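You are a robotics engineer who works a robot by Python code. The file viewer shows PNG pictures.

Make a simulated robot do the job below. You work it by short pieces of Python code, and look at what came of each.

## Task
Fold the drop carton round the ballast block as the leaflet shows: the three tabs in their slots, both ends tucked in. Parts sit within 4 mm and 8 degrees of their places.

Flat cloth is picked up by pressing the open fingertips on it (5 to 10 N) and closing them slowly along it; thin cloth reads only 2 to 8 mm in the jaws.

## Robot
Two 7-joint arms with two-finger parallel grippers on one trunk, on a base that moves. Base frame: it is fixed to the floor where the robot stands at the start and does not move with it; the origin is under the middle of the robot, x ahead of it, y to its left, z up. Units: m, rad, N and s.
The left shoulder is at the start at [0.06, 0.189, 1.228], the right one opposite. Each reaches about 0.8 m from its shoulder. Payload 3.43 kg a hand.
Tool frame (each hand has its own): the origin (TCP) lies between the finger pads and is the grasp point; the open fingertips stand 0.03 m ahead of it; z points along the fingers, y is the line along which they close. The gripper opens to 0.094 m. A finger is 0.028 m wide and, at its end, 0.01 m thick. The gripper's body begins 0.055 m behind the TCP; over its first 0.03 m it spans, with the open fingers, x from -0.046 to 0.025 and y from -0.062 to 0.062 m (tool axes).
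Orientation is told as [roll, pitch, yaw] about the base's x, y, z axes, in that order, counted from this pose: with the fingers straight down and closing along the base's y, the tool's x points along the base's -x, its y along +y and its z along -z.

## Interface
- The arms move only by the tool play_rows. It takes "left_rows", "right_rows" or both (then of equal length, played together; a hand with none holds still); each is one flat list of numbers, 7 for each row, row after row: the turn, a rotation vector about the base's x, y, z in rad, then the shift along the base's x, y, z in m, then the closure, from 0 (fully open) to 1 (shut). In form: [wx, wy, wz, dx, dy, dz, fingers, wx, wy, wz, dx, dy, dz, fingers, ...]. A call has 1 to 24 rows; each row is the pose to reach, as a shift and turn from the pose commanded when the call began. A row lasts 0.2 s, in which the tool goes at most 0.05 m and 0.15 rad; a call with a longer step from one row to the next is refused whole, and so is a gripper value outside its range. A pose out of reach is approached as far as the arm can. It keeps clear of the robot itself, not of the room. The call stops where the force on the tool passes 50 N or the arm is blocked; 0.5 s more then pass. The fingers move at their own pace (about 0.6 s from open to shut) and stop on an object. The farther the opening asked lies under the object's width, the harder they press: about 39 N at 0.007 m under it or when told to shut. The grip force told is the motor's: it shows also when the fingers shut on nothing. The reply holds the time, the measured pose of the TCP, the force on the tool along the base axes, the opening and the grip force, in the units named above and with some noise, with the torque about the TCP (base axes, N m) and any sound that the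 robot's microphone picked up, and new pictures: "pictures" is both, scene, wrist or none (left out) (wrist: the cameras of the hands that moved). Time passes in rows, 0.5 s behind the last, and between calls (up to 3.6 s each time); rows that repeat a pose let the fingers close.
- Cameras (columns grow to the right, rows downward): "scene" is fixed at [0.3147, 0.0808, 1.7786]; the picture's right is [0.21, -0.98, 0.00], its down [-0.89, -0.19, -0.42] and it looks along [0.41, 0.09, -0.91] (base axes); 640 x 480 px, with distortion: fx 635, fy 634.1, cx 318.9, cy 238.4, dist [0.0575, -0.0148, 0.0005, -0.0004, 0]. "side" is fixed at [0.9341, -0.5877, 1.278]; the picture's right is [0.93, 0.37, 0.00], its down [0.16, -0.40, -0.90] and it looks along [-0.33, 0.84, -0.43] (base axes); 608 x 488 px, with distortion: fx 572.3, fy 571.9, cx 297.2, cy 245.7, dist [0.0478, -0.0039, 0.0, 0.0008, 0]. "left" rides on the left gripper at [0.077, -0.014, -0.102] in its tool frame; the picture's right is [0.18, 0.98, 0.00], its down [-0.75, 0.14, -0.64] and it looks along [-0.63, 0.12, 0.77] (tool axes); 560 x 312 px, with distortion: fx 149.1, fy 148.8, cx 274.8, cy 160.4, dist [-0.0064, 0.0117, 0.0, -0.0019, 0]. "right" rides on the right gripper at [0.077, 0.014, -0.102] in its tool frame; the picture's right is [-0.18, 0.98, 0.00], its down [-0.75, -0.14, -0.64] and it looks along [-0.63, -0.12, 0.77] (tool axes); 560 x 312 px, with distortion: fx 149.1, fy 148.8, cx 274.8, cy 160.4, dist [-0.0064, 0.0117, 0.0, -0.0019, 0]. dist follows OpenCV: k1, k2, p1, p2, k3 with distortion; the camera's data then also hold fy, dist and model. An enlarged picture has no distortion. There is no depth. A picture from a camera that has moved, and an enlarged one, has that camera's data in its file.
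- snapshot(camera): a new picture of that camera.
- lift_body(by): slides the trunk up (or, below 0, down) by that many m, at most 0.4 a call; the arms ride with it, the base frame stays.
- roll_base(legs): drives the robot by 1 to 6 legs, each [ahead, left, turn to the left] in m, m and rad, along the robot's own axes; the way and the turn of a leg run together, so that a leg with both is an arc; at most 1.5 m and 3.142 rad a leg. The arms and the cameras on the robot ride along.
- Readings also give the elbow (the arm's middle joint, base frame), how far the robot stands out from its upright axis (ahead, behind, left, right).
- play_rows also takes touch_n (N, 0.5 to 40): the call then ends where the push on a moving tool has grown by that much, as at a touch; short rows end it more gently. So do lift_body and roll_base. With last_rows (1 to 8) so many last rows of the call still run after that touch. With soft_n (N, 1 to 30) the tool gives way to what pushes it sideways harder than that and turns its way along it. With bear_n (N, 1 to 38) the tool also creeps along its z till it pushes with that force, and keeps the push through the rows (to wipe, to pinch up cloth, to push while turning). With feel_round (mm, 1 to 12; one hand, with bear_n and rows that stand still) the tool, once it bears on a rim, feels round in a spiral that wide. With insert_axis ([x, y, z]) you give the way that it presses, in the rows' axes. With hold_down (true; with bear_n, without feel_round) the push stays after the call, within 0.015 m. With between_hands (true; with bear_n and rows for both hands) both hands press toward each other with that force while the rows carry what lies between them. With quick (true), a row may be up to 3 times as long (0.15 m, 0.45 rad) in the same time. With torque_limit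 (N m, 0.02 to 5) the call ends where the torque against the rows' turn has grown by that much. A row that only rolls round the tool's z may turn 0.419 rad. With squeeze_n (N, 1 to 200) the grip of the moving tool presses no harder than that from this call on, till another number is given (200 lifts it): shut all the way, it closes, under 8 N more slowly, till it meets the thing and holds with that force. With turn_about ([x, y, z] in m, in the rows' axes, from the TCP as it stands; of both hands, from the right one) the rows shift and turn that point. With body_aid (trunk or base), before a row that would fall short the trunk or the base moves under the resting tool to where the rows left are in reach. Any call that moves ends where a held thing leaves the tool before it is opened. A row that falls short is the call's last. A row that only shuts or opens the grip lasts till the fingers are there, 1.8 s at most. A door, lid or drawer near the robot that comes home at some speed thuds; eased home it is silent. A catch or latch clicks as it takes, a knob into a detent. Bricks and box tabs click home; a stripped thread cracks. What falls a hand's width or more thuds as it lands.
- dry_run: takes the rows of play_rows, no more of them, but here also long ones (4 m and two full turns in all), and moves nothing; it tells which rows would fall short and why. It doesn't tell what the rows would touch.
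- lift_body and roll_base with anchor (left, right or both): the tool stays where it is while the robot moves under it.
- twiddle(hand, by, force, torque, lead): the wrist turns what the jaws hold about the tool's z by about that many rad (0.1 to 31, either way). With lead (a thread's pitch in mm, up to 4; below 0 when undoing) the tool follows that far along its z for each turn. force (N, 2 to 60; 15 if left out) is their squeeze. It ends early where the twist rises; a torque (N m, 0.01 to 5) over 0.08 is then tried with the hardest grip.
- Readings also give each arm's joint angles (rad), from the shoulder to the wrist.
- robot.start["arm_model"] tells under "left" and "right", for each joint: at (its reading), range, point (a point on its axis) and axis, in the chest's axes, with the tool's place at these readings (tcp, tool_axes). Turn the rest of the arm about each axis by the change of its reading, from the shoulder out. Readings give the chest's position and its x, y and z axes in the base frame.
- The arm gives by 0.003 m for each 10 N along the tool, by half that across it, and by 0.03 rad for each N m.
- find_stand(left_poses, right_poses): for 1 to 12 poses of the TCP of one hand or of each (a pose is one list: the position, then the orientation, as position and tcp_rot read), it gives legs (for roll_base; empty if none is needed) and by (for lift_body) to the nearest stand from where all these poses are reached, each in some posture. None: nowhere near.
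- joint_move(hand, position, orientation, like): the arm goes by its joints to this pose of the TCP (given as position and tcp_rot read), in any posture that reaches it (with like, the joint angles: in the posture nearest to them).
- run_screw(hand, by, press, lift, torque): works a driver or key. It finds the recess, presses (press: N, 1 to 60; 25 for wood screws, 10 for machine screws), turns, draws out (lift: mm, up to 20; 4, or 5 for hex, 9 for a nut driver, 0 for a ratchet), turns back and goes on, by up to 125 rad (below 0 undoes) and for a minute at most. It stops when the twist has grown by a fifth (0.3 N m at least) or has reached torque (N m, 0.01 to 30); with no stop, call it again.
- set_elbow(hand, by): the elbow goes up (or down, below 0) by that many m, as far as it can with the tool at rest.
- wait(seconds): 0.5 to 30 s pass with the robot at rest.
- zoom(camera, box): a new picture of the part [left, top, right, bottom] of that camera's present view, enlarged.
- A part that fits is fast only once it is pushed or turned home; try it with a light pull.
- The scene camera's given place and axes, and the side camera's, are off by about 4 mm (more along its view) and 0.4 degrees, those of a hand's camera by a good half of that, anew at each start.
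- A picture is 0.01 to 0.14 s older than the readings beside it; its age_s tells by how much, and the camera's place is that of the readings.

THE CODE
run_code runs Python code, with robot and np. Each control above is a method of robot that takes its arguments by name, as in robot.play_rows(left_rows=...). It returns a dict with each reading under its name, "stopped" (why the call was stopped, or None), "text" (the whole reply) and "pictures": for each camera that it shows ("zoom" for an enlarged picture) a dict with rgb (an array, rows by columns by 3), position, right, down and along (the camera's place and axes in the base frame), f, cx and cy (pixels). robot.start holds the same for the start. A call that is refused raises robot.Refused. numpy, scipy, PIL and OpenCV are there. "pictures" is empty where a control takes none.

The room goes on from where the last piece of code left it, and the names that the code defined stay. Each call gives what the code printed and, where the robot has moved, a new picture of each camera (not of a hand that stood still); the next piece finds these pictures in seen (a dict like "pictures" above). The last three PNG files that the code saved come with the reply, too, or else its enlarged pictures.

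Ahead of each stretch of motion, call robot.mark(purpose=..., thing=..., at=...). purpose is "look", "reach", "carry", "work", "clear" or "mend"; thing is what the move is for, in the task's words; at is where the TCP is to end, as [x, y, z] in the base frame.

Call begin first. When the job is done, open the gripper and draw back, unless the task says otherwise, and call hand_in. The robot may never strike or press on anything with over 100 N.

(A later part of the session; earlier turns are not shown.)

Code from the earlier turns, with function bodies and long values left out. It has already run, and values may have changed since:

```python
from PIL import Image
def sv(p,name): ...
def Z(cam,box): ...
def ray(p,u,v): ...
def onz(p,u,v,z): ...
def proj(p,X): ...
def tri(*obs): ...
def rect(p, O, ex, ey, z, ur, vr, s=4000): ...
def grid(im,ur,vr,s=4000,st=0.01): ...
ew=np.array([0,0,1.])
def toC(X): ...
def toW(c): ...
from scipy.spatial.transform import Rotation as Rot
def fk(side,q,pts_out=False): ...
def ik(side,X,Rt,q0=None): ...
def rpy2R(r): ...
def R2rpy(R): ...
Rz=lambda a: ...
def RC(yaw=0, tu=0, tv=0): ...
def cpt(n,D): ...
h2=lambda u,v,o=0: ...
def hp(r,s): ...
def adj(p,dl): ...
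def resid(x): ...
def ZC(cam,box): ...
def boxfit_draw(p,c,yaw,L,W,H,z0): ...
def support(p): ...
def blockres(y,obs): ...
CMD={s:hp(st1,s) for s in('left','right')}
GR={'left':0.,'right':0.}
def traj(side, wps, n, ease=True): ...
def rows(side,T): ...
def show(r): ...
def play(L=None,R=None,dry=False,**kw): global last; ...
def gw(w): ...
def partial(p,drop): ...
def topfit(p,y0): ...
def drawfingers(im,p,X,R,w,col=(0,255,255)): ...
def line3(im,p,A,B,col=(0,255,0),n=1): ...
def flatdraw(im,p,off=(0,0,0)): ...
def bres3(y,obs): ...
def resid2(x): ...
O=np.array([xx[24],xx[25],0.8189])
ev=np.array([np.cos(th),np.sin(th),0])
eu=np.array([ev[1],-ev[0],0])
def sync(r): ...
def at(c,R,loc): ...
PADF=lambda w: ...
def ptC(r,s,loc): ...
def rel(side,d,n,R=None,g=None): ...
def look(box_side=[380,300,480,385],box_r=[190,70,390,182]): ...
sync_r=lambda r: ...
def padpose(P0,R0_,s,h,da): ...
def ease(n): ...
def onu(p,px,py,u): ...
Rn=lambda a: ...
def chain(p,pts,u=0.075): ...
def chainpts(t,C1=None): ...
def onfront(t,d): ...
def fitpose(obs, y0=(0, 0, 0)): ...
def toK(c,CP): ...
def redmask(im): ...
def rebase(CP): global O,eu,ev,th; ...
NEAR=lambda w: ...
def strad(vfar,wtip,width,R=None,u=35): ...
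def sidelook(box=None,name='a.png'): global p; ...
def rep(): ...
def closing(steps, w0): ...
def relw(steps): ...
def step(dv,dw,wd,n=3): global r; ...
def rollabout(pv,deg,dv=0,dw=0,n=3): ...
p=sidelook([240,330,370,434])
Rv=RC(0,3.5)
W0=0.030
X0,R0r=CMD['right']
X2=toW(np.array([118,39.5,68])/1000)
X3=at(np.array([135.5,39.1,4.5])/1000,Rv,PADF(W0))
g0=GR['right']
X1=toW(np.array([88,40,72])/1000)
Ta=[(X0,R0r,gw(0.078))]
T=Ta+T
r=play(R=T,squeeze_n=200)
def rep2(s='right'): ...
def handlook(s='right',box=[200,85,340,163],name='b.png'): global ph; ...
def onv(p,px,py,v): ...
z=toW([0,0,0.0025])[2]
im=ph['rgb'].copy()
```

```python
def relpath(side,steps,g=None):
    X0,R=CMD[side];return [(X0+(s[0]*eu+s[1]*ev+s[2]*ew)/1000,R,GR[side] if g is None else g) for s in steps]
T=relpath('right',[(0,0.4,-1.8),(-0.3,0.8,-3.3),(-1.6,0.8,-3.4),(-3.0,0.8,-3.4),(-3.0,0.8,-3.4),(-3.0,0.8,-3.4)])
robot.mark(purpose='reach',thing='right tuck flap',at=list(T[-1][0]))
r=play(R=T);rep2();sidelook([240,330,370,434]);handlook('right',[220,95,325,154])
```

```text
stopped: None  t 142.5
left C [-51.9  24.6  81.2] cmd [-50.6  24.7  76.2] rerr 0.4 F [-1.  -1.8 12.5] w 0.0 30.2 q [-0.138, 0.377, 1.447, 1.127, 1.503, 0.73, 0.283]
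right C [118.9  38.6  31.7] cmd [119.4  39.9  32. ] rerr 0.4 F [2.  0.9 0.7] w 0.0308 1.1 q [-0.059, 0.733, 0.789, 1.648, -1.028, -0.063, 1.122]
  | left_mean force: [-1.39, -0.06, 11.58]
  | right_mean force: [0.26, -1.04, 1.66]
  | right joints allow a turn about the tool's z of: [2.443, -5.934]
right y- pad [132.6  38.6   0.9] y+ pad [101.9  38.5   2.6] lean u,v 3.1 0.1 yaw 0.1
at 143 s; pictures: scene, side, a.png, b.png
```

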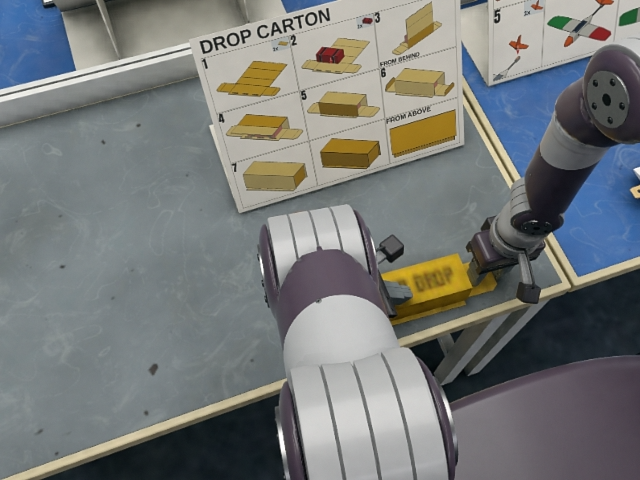

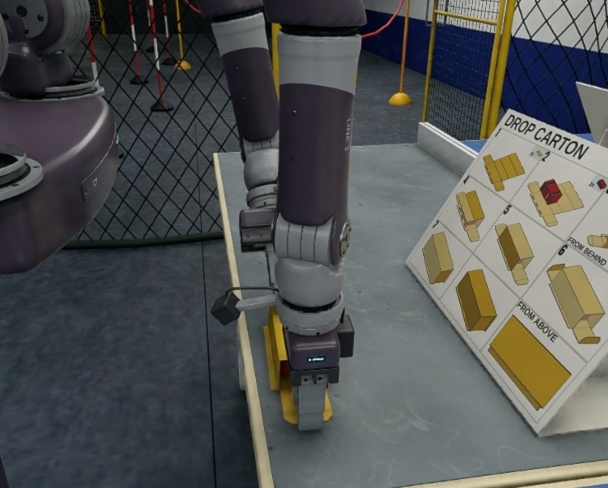

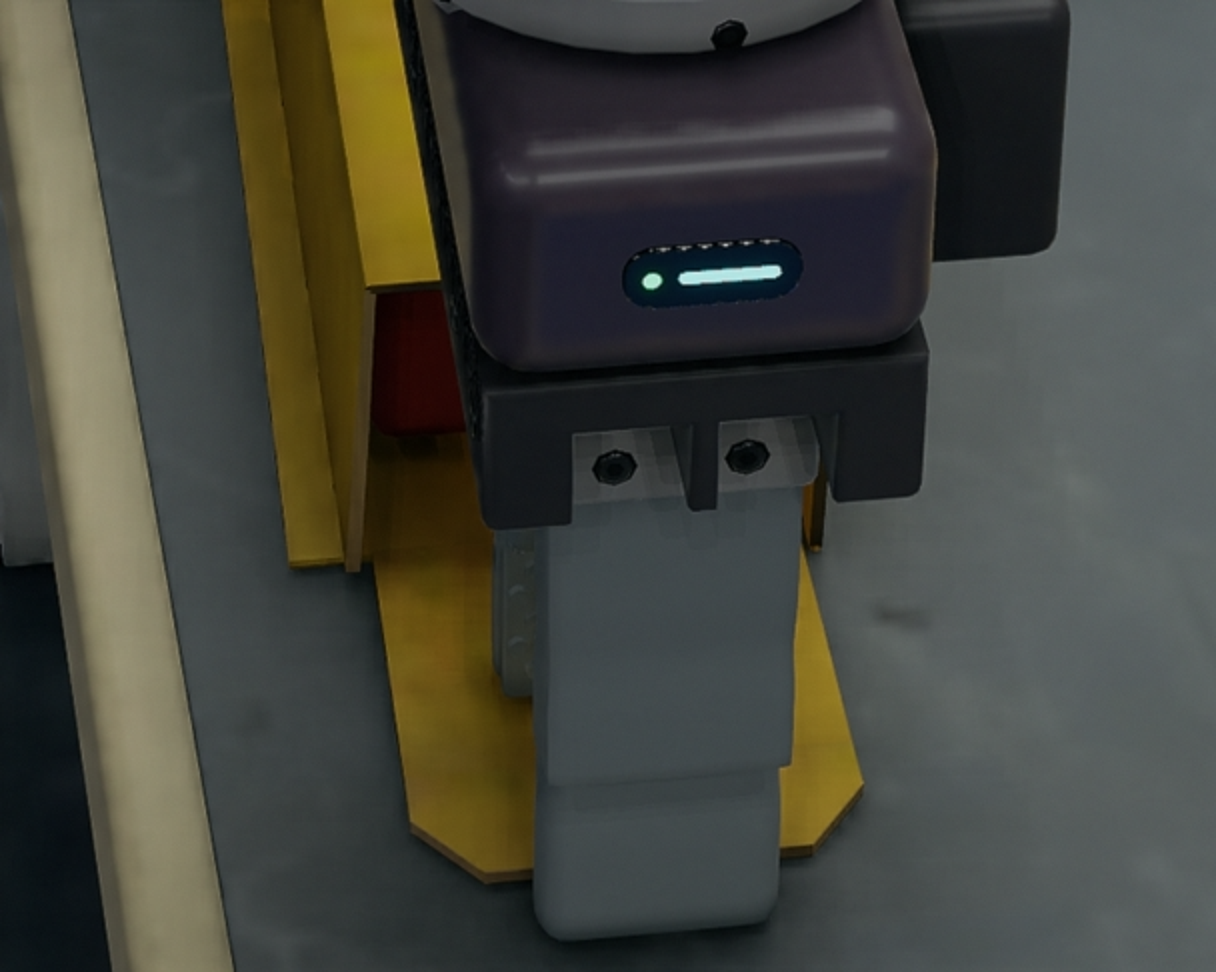

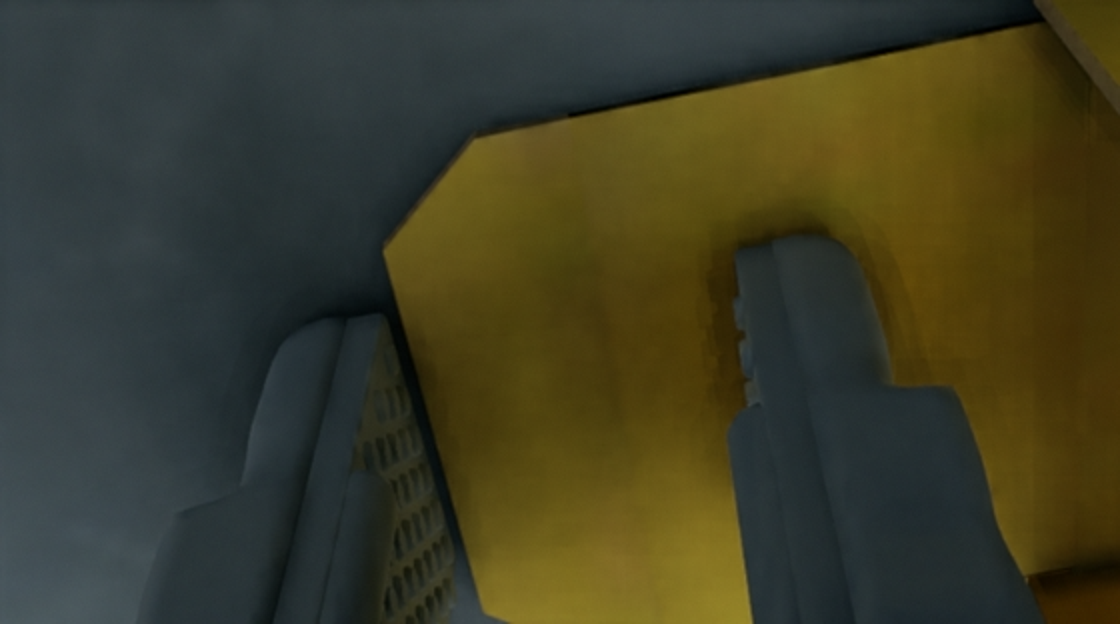

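```python
T=relpath('right',[(-1.0,0,0),(-1.8,0,0),(-1.8,0,0),(-1.8,0,0)])
robot.mark(purpose='work',thing='fold the right tuck flap up',at=list(T[-1][0]-0.007*eu+0.014*ew))
r=play(R=T);rep2()
def mf(s):
    F=np.array(r.get(s+'_mean force',r[s+'_force']));return np.array([F@eu,F@ev,F[2]]).round(1)
print(mf('right'),mf('left'))
if mf('right')[0]>3:
    hs=[0.8,2,3.6,5.5,7.5,9.5,11.5,13,14]
    T=relpath('right',[(-(18.3-np.sqrt(18.3**2-h*h))-0.3,0,h) for h in hs])
    r=play(R=T);rep2()
sidelook([240,330,370,434]);handlook('right',[220,95,325,154])
```

```text
stopped: None  t 143.4
left C [-51.9  24.6  81.2] cmd [-50.6  24.7  76.2] rerr 0.3 F [-1.4 -0.8 12.4] w 0.0 30.1 q [-0.138, 0.377, 1.447, 1.127, 1.503, 0.73, 0.283]
right C [117.9  39.   32.5] cmd [117.6  39.9  32. ] rerr 0.7 F [ 5.1 -1.3  3.9] w 0.0309 1.6 q [-0.068, 0.733, 0.789, 1.644, -1.021, -0.058, 1.126]
  | left_mean force: [-1.49, 0.99, 11.68]
  | right_mean force: [2.12, -4.83, 4.09]
  | right joints allow a turn about the tool's z of: [2.443, -5.934]
right y- pad [131.9  39.    1.8] y+ pad [101.   39.    3.3] lean u,v 2.8 0.0 yaw 0.0
[ 5.3 -0.5  4.1] [-1.6 -0.8 11.7]
stopped: None  t 145.8
left C [-52.1  24.8  81.2] cmd [-50.6  24.7  76.2] rerr 0.3 F [ 0.3 -0.9 11.8] w 0.0 30.6 q [-0.138, 0.377, 1.447, 1.127, 1.503, 0.73, 0.283]
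right C [110.7  38.4  45.6] cmd [110.7  39.9  46. ] rerr 0.2 F [ 0.5  0.7 -0.1] w 0.03 0.1 q [-0.087, 0.728, 0.716, 1.726, -1.026, -0.066, 1.147]
  | right joints allow a turn about the tool's z of: [2.443, -5.934]
right y- pad [123.9  38.4  14.8] y+ pad [93.9 38.4 16.5] lean u,v 3.4 -0.1 yaw 0.1
at 146 s; pictures: scene, right, side, a.png, b.png
```

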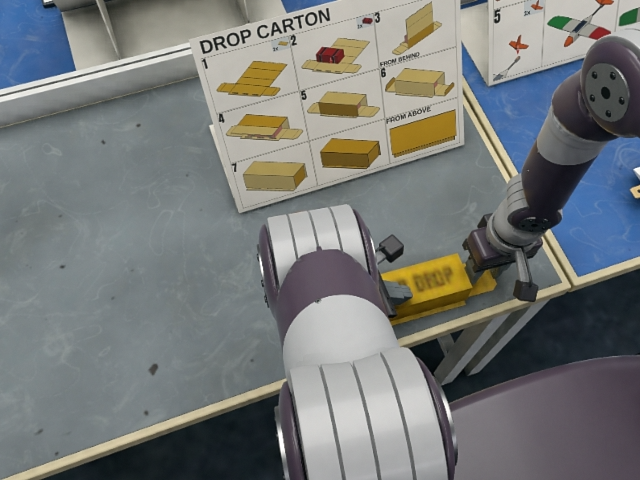

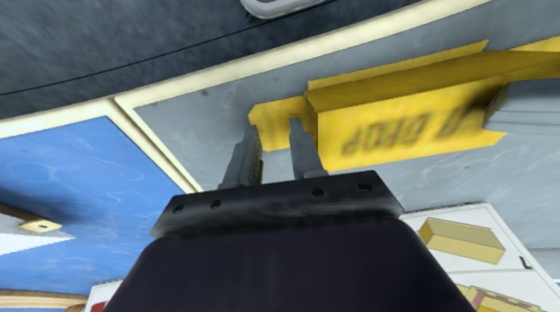

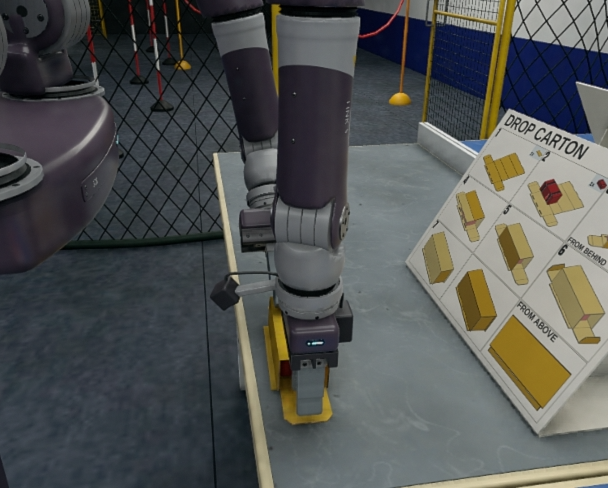

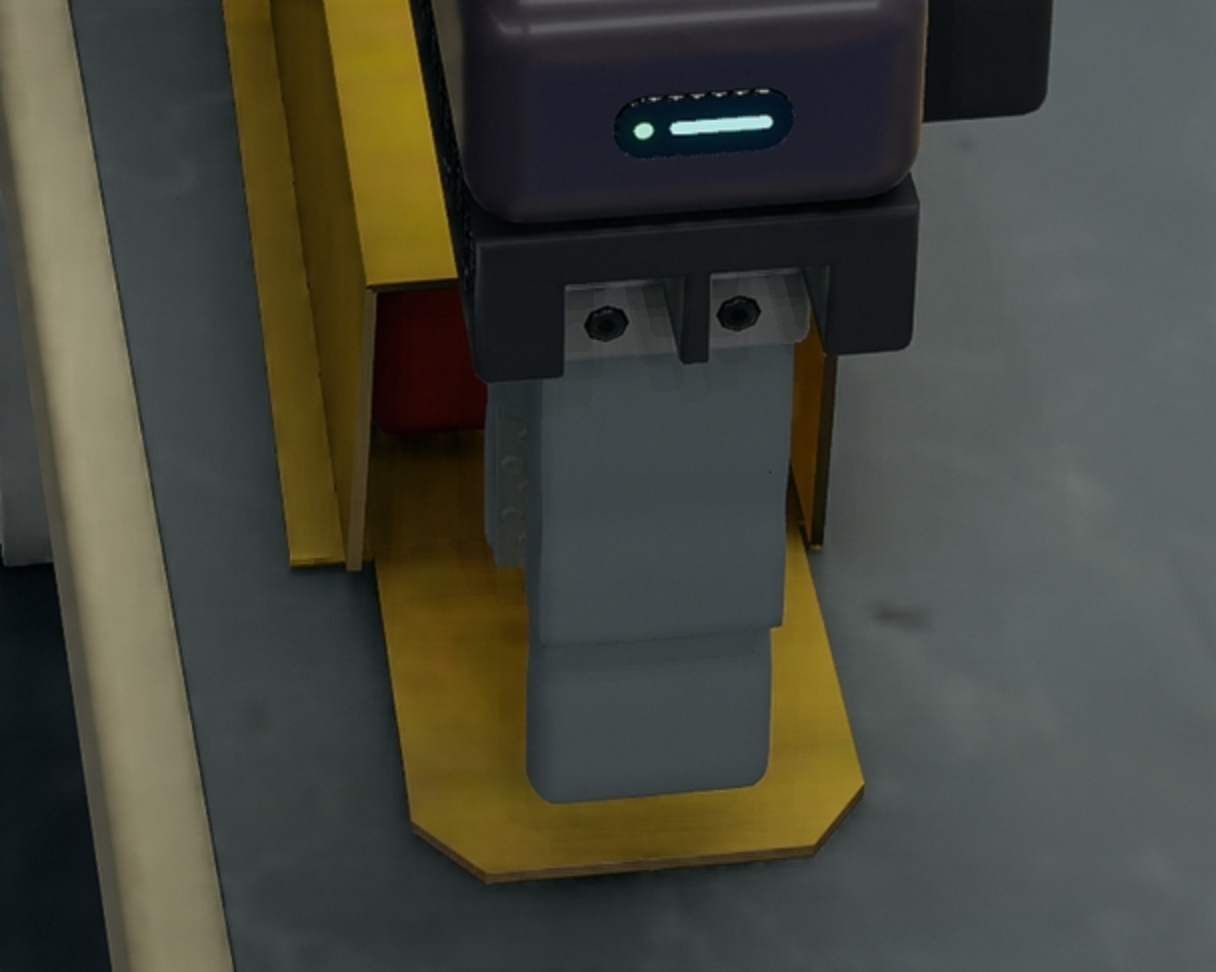

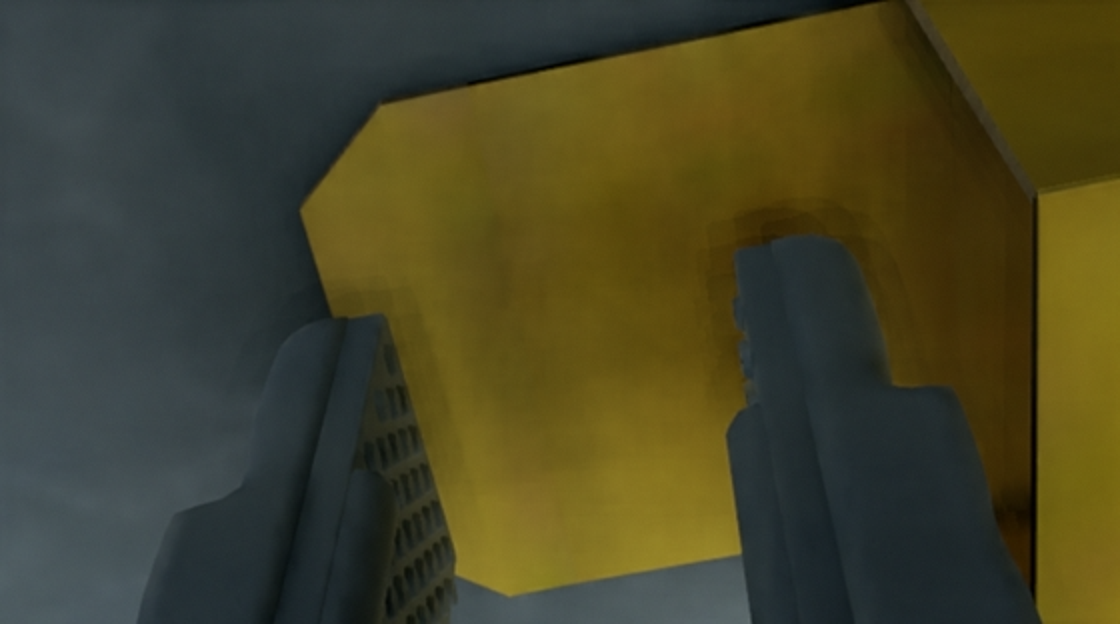

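```python
def padto(u,w,v=39.9,R=None,wd=None,side='right'):
    R=Rv if R is None else R;wd=W0 if wd is None else wd
    return (at(np.array([u,v,w])/1000,R,PADF(wd) if side=='right' else NEAR(wd)),R,gw(wd))
T=[padto(128,11.5),padto(132.5,7.5),padto(134.8,4),padto(135,2.0),padto(134.6,1.1)];T+=[T[-1]]*2
robot.mark(purpose='mend',thing='right tuck flap',at=list(T[-1][0]))
r=play(R=T);rep2();print(mf('right'),mf('left'),r['right_moment'])
handlook('right',[232,112,280,139])
```

```text
stopped: None  t 147.3
left C [-52.1  24.8  81.2] cmd [-50.6  24.7  76.2] rerr 0.5 F [-1.  -1.5 12.5] w 0.0 30.5 q [-0.138, 0.379, 1.449, 1.126, 1.504, 0.73, 0.281]
right C [122.1  37.   32.4] cmd [121.5  39.9  32. ] rerr 0.4 F [-0.3 -1.1  5.3] w 0.0299 0.0 q [-0.049, 0.733, 0.789, 1.648, -1.021, -0.063, 1.107]
  | left_mean force: [-0.37, -0.4, 11.55]
  | right_mean force: [-1.48, -0.23, 5.38]
  | right joints allow a turn about the tool's z of: [2.618, -5.934]
right y- pad [135.4  36.9   1.6] y+ pad [105.6  36.9   3.3] lean u,v 3.1 0.2 yaw 0.0
[-0.5 -1.4  5.4] [ 0.2 -0.5 11.6] [-0.1, -0.02, 0.01]
at 147 s; pictures: scene, right, side, b.png
```

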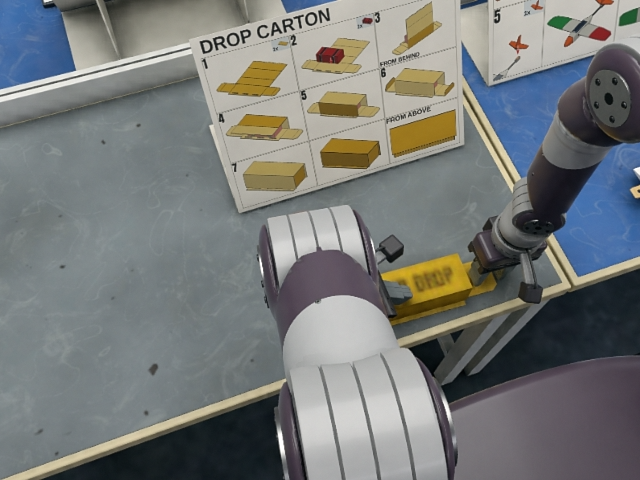

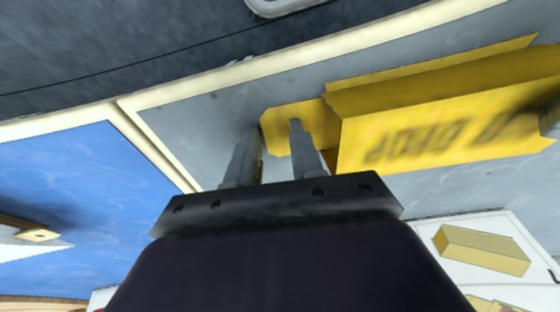

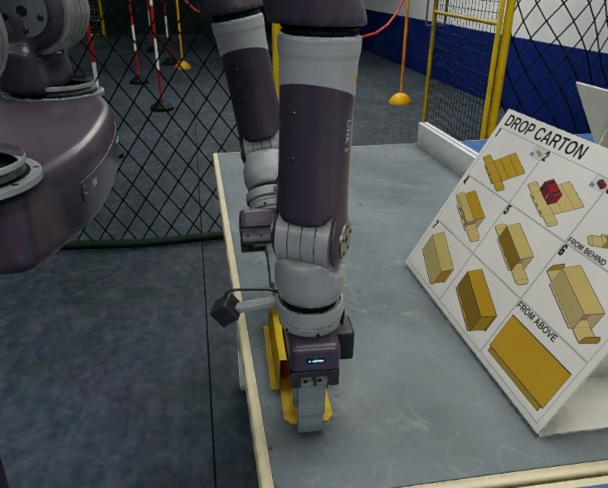

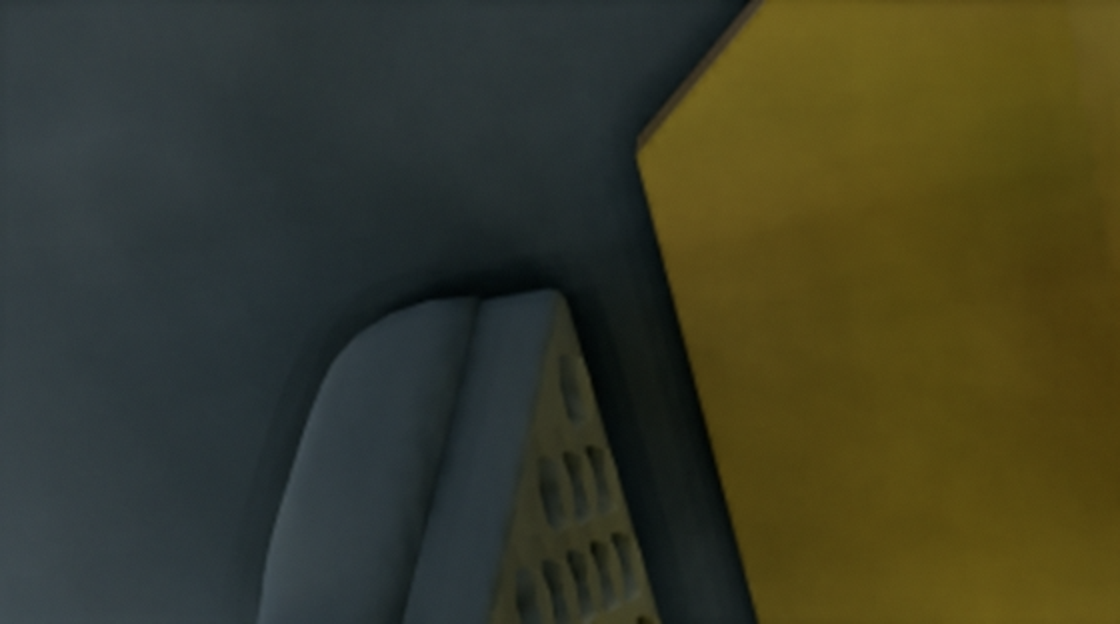

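```python
T=relpath('right',[(-0.4,0,1.2),(-2,0,1.4),(-3.6,0,1.3),(-4.8,0,1.2)]);T+=[T[-1]]*2
robot.mark(purpose='mend',thing='right tuck flap',at=list(T[-1][0]))
r=play(R=T);rep2();print(mf('right'),mf('left'),r['right_moment'])
handlook('right',[232,112,280,139])
```

```text
stopped: None  t 148.6
left C [-52.1  24.9  81.2] cmd [-50.6  24.7  76.2] rerr 0.3 F [-1.6 -2.  11.6] w 0.0 29.9 q [-0.138, 0.377, 1.447, 1.127, 1.503, 0.73, 0.283]
right C [116.4  38.7  32.6] cmd [116.7  39.9  33.2] rerr 0.5 F [ 3.7 -0.4  2.2] w 0.0306 1.6 q [-0.065, 0.735, 0.785, 1.649, -1.012, -0.063, 1.114]
  | left_mean force: [-1.88, 1.01, 11.62]
  | right_mean force: [0.86, -2.39, 1.03]
  | right joints allow a turn about the tool's z of: [2.443, -5.934]
right y- pad [130.1  38.6   1.8] y+ pad [99.6 38.6  3.4] lean u,v 3.0 0.1 yaw -0.0
[ 2.5 -0.4  1. ] [-1.8 -1.2 11.6] [-0.14, -0.05, 0.01]
at 149 s; pictures: scene, right, side, b.png
```

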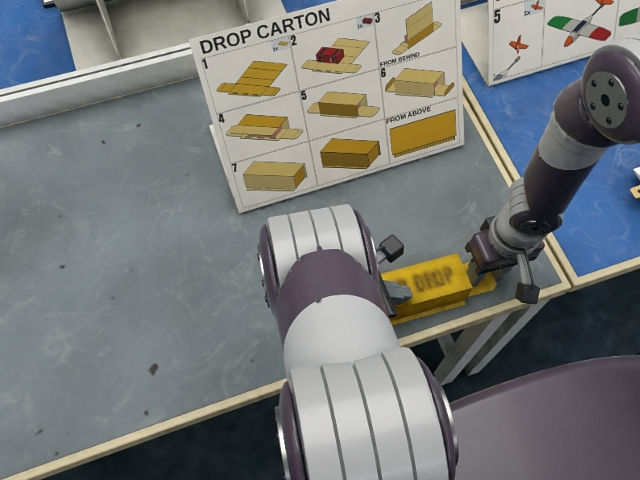

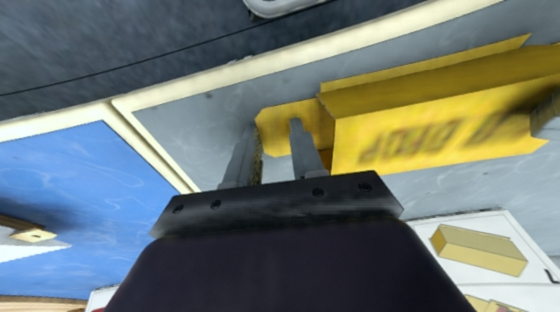

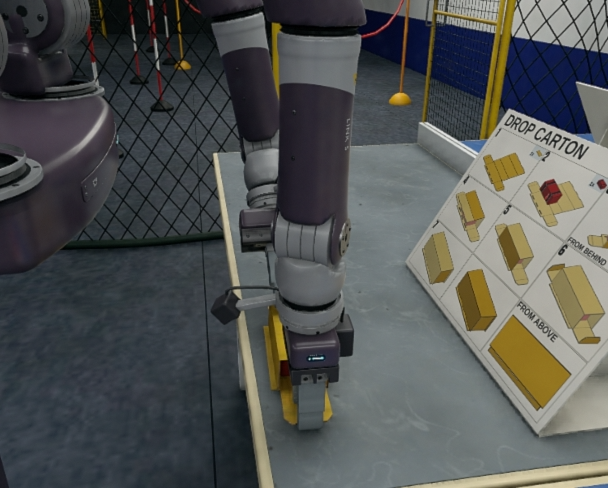

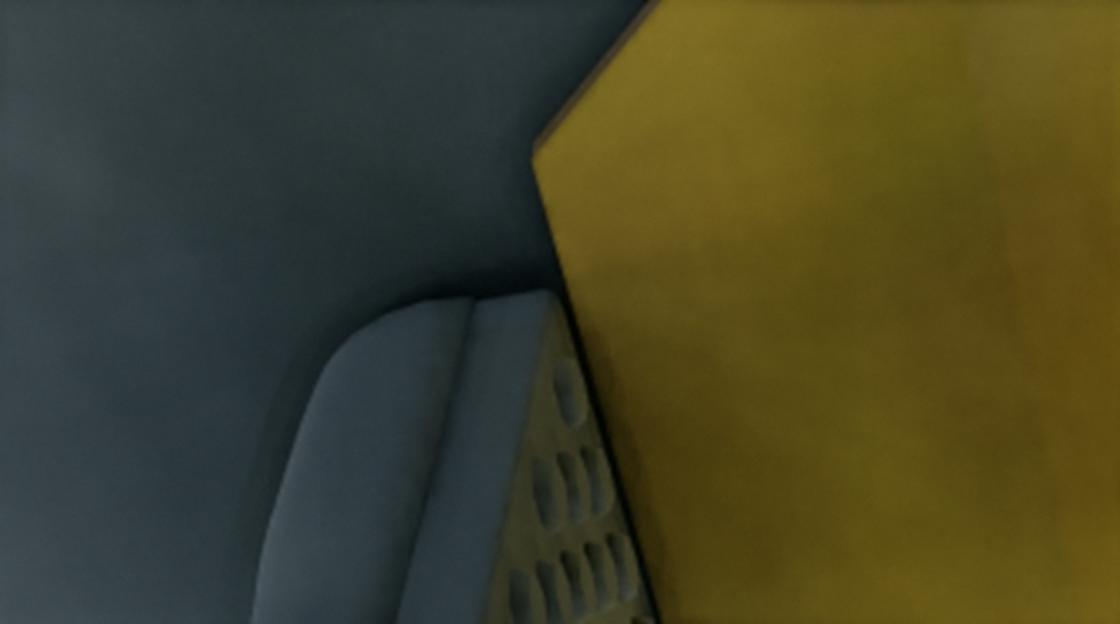

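```python
T=relpath('right',[(-0.6,0,-0.2),(-0.8,0,1.0),(-1.0,0,2.5),(-1.3,0,4.0)]);T+=[T[-1]]*2
robot.mark(purpose='work',thing='fold the right tuck flap up',at=list(T[-1][0]))
r=play(R=T);rep2();print(mf('right'),mf('left'),r['right_moment'])
handlook('right',[232,98,312,143]);sidelook([240,330,370,434])
```

```text
stopped: None  t 149.9
left C [-53.8  23.9  80.4] cmd [-50.6  24.7  76.2] rerr 0.5 F [-3.6 -1.7 11.6] w 0.0 30.6 q [-0.138, 0.375, 1.447, 1.129, 1.501, 0.728, 0.283]
right C [115.9  38.2  36.5] cmd [115.4  39.9  37.2] rerr 0.6 F [7.2 0.  0.6] w 0.0312 3.6 q [-0.072, 0.728, 0.768, 1.67, -1.011, -0.058, 1.119]
  | left_mean force: [-2.3, 1.78, 11.77]
  | right_mean force: [3.0, -6.32, -0.11]
  | right joints allow a turn about the tool's z of: [2.443, -5.934]
right y- pad [130.   38.2   5.8] y+ pad [98.9 38.2  7.3] lean u,v 2.9 0.0 yaw 0.0
[ 7.  -0.4 -0.1] [-2.7 -1.2 11.8] [-0.26, -0.1, -0.02]
at 150 s; pictures: scene, right, side, b.png, a.png
```

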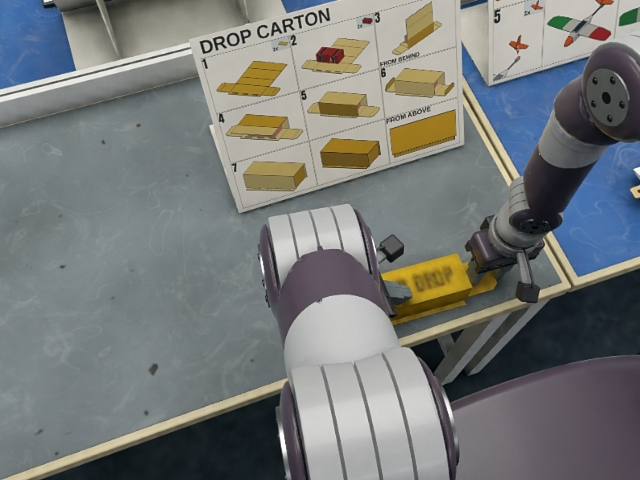

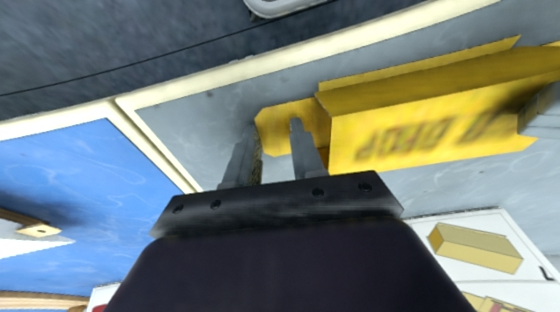

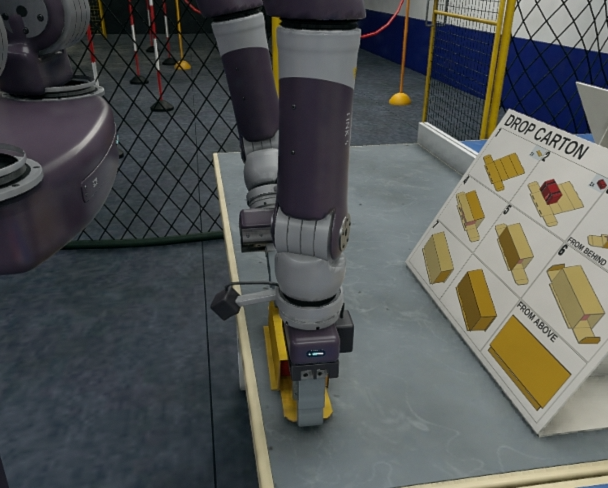

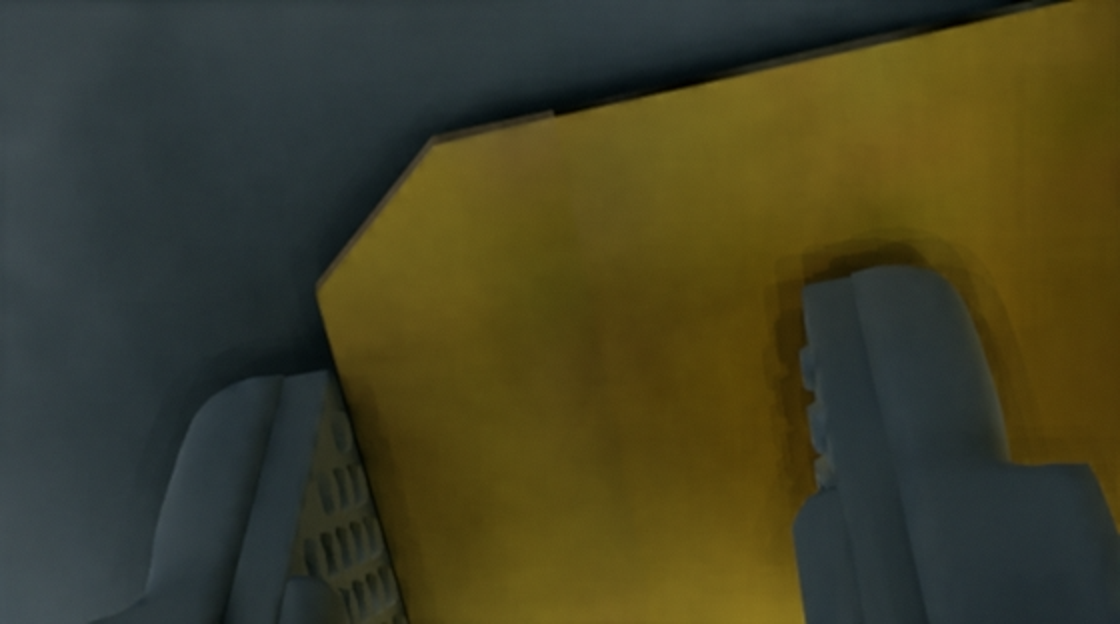

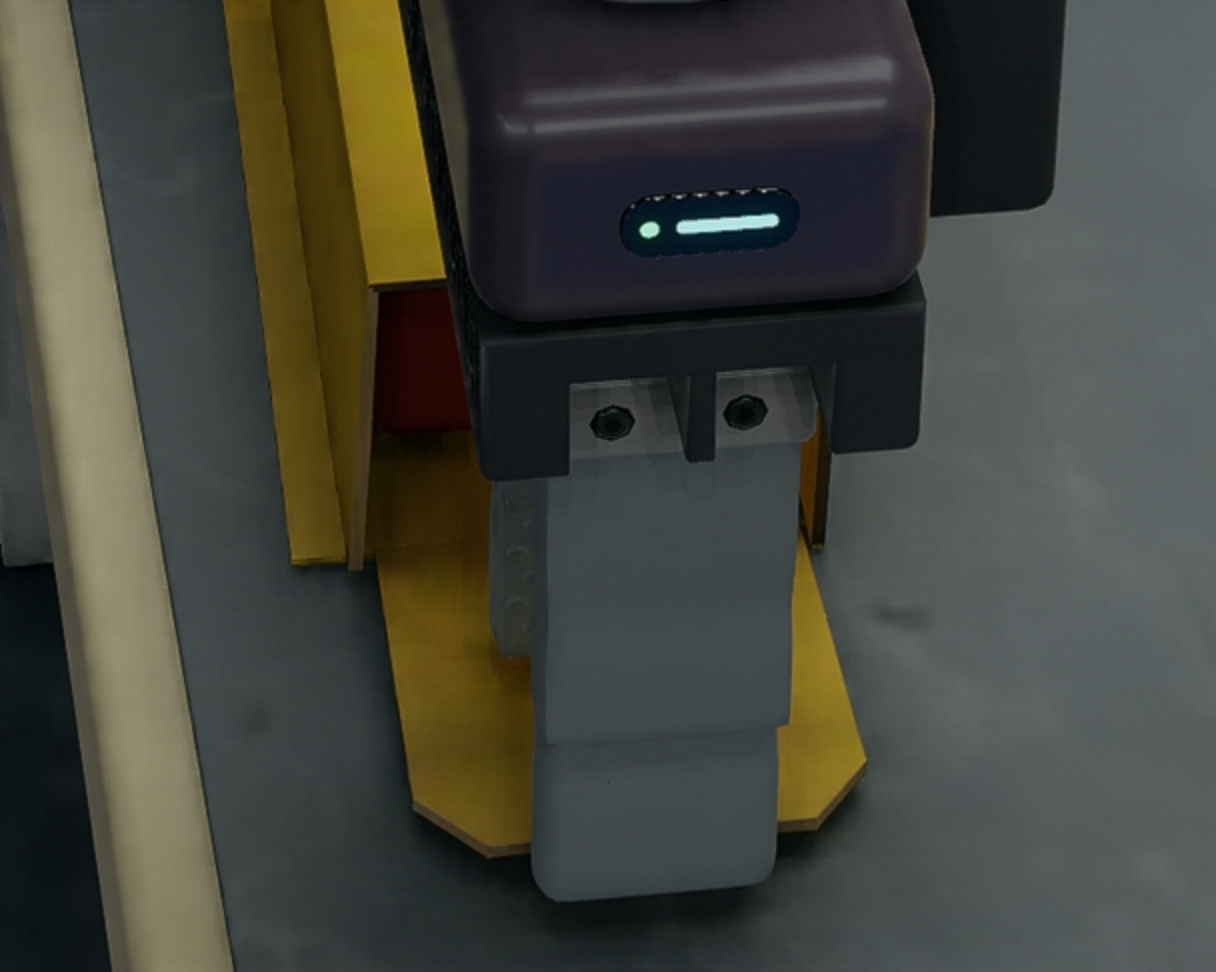

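```python
HR=np.array([69.5,2.6])
def arcpad(phi,rad,lean,wd=None,v=39.9):
    a=np.radians(phi);return padto(HR[0]+rad*np.cos(a),HR[1]+rad*np.sin(a),v,RC(0,lean),wd)
T=[arcpad(f,59.3,l) for f,l in [(6,3.5),(10,3.5),(15,3.5),(20,3.5),(25,4),(30,6.5),(35,10),(40,14),(44,17),(47,19.5),(48,20)]]
play(R=T,dry=True)
robot.mark(purpose='work',thing='fold the right tuck flap up',at=list(T[-1][0]))
r=play(R=T+[T[-1]]);rep2();print(mf('right'),mf('left'),r['right_moment'])
handlook('right',[215,80,355,158]);sidelook([240,330,370,434])
```

```text
every row is in reach
stopped: None  t 152.5
left C [-53.9  23.9  80.3] cmd [-50.6  24.7  76.2] rerr 0.5 F [-1.2 -0.7 12.2] w 0.0 29.9 q [-0.138, 0.37, 1.447, 1.133, 1.501, 0.73, 0.286]
right C [105.2  38.1  79.5] cmd [105.3  39.9  80. ] rerr 0.2 F [-0.2  0.3  0.1] w 0.0301 0.0 q [0.093, 0.836, 0.374, 2.007, -1.419, -0.351, 1.347]
  | right joints allow a turn about the tool's z of: [1.745, -5.411]
right y- pad [109.2  38.1  46.2] y+ pad [80.9 38.  56.4] lean u,v 19.9 0.1 yaw 0.2
[-0.2  0.3  0.1] [-1.2 -0.7 12.2] [0.01, 0.0, 0.04]
at 152 s; pictures: scene, right, side, b.png, a.png
```

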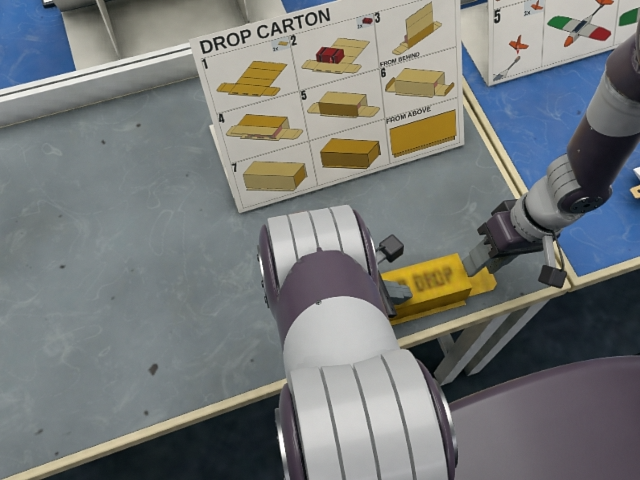

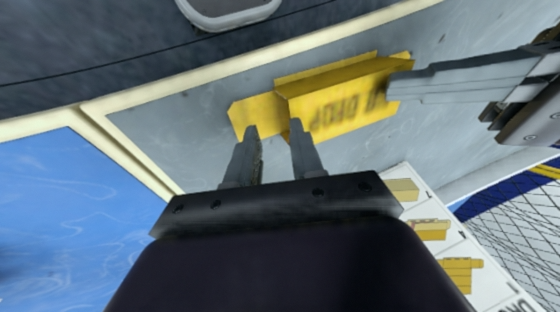

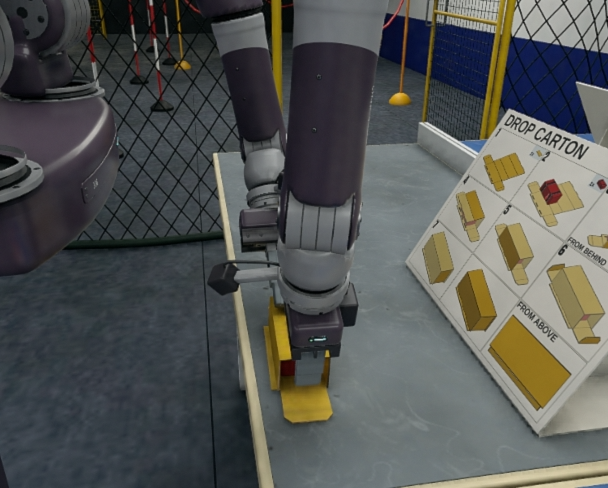

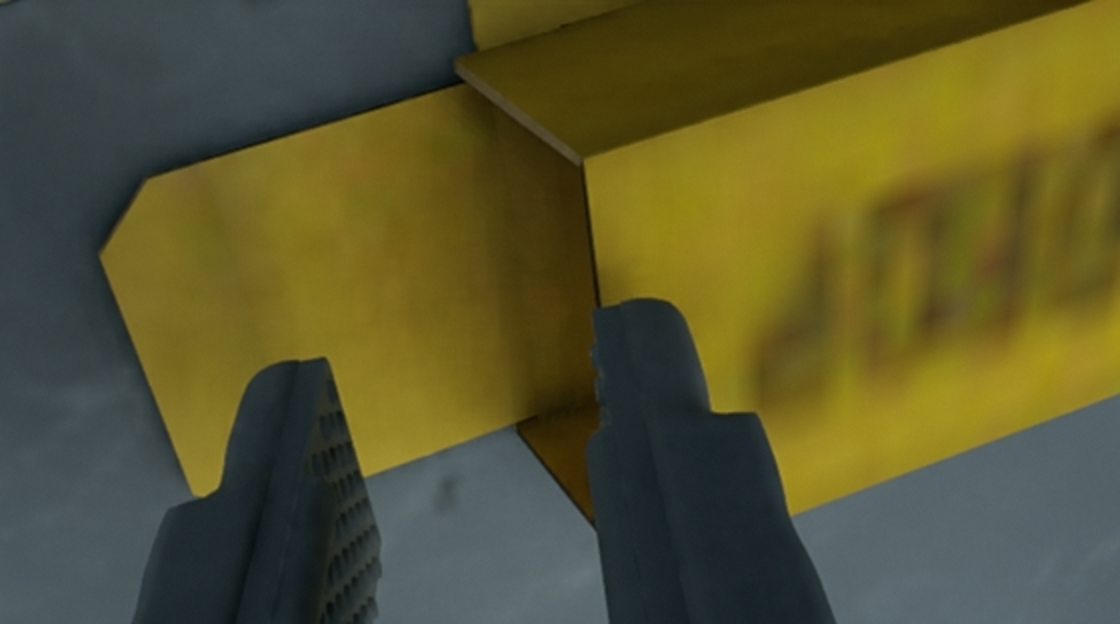

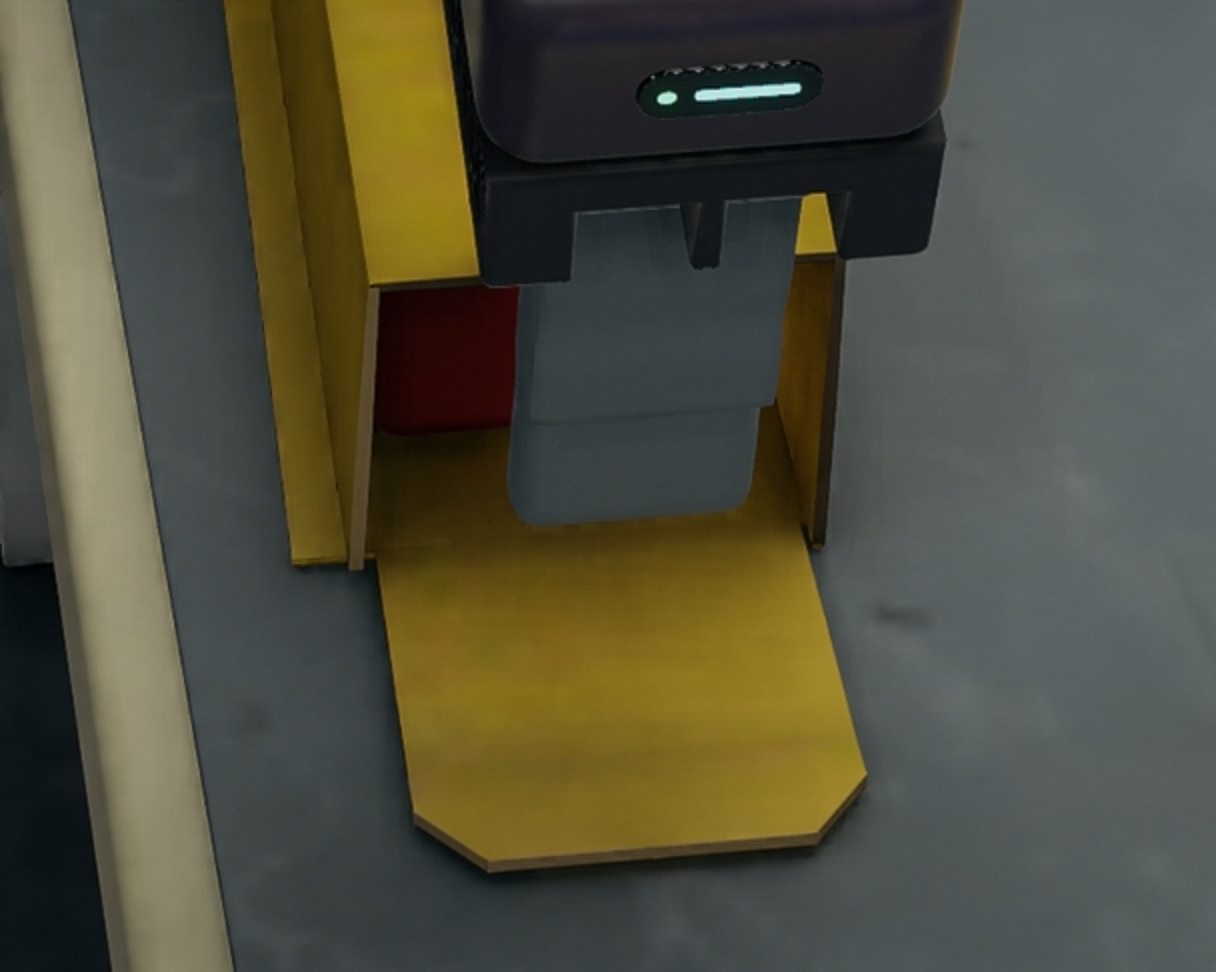

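```python
for a,b in [((100,254),(491,863)),((193,494),(817,836)),((146,180),(414,813))]:
    X,e=tri((ph,*h2(*a)),(p,*h2(*b)));print((toC(X)*1000).round(1),np.round(e,4))
for b,u in [((491,863),131.3),((817,836),131.3),((414,813),121.3),((866,773),121.3)]: print(onu(p,*h2(*b),u/1000).round(1))
for b,u in [((485,873),131.5),((812,845),131.5),((411,823),121.5),((862,782),121.5)]: print('flat',onu(p,*h2(*b),u/1000).round(1))
print((toC(onz(p,*h2(292,563),toW([0,0,0.0018])[2]))*1000).round(1),(toC(onz(p,*h2(288,566),toW([0,0,0.0018])[2]))*1000).round(1))
chain(p,[h2(820,546),h2(840,258),h2(374,289),h2(356,570)])
```

```text
[130.8  19.    2.7] [0.0007 0.0007]
[131.4  59.4   2.9] [0.0004 0.0004]
[121.2  10.9   3. ] [0.0004 0.0004]
[131.3  19.6   3.4]
[131.3  59.7   3.1]
[121.3  11.3   3.3]
[121.3  67.6   3.3]
flat [131.5  18.8   2.1]
flat [131.5  59.1   1.9]
flat [121.5  10.9   1.9]
flat [121.5  67.1   2.1]
[71.   0.4  1.8] [71.6 -0.1  1.8]
[[70.0, 0.7], [71.5, 46.9], [11.5, 47.7], [8.5, 3.1]] len [46.3 60.1 44.7] abs [ 88.1 179.3 266.2] creases [88.1 91.2 86.9]
at 152 s; pictures: none, as the robot has not moved
```

```python
T=traj('right',[padto(128,26,R=RC(0,10)),padto(134,8,R=RC(0,4)),padto(133.3,2.9)],9)
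T+=[padto(132,2.1),padto(130.5,2.1),padto(129.3,2.1)];T+=[T[-1]]*2
robot.mark(purpose='mend',thing='right tuck flap',at=list(T[-1][0]))
r=play(R=T);rep2();print(mf('right'),mf('left'),r['right_moment'])
handlook('right',[232,112,280,139]);sidelook([240,330,370,434])
```

```text
stopped: None  t 155.3
left C [-53.7  24.   80.4] cmd [-50.6  24.7  76.2] rerr 0.6 F [-2.5 -1.6 11.6] w 0.0 29.8 q [-0.138, 0.37, 1.447, 1.134, 1.499, 0.728, 0.286]
right C [117.8  38.9  32.1] cmd [116.2  39.9  33. ] rerr 0.4 F [ 6.3 -0.2  0.9] w 0.031 2.1 q [-0.066, 0.742, 0.764, 1.665, -1.016, -0.063, 1.119]
  | left_mean force: [-2.15, 1.5, 11.61]
  | right_mean force: [2.04, -5.27, 1.12]
  | right joints allow a turn about the tool's z of: [2.618, -5.934]
right y- pad [131.6  38.9   1.3] y+ pad [100.7  38.9   3. ] lean u,v 3.2 -0.0 yaw -0.0
[ 5.6 -0.7  1.1] [-2.3 -1.2 11.6] [-0.09, -0.08, -0.04]
at 155 s; pictures: scene, right, side, b.png, a.png
```

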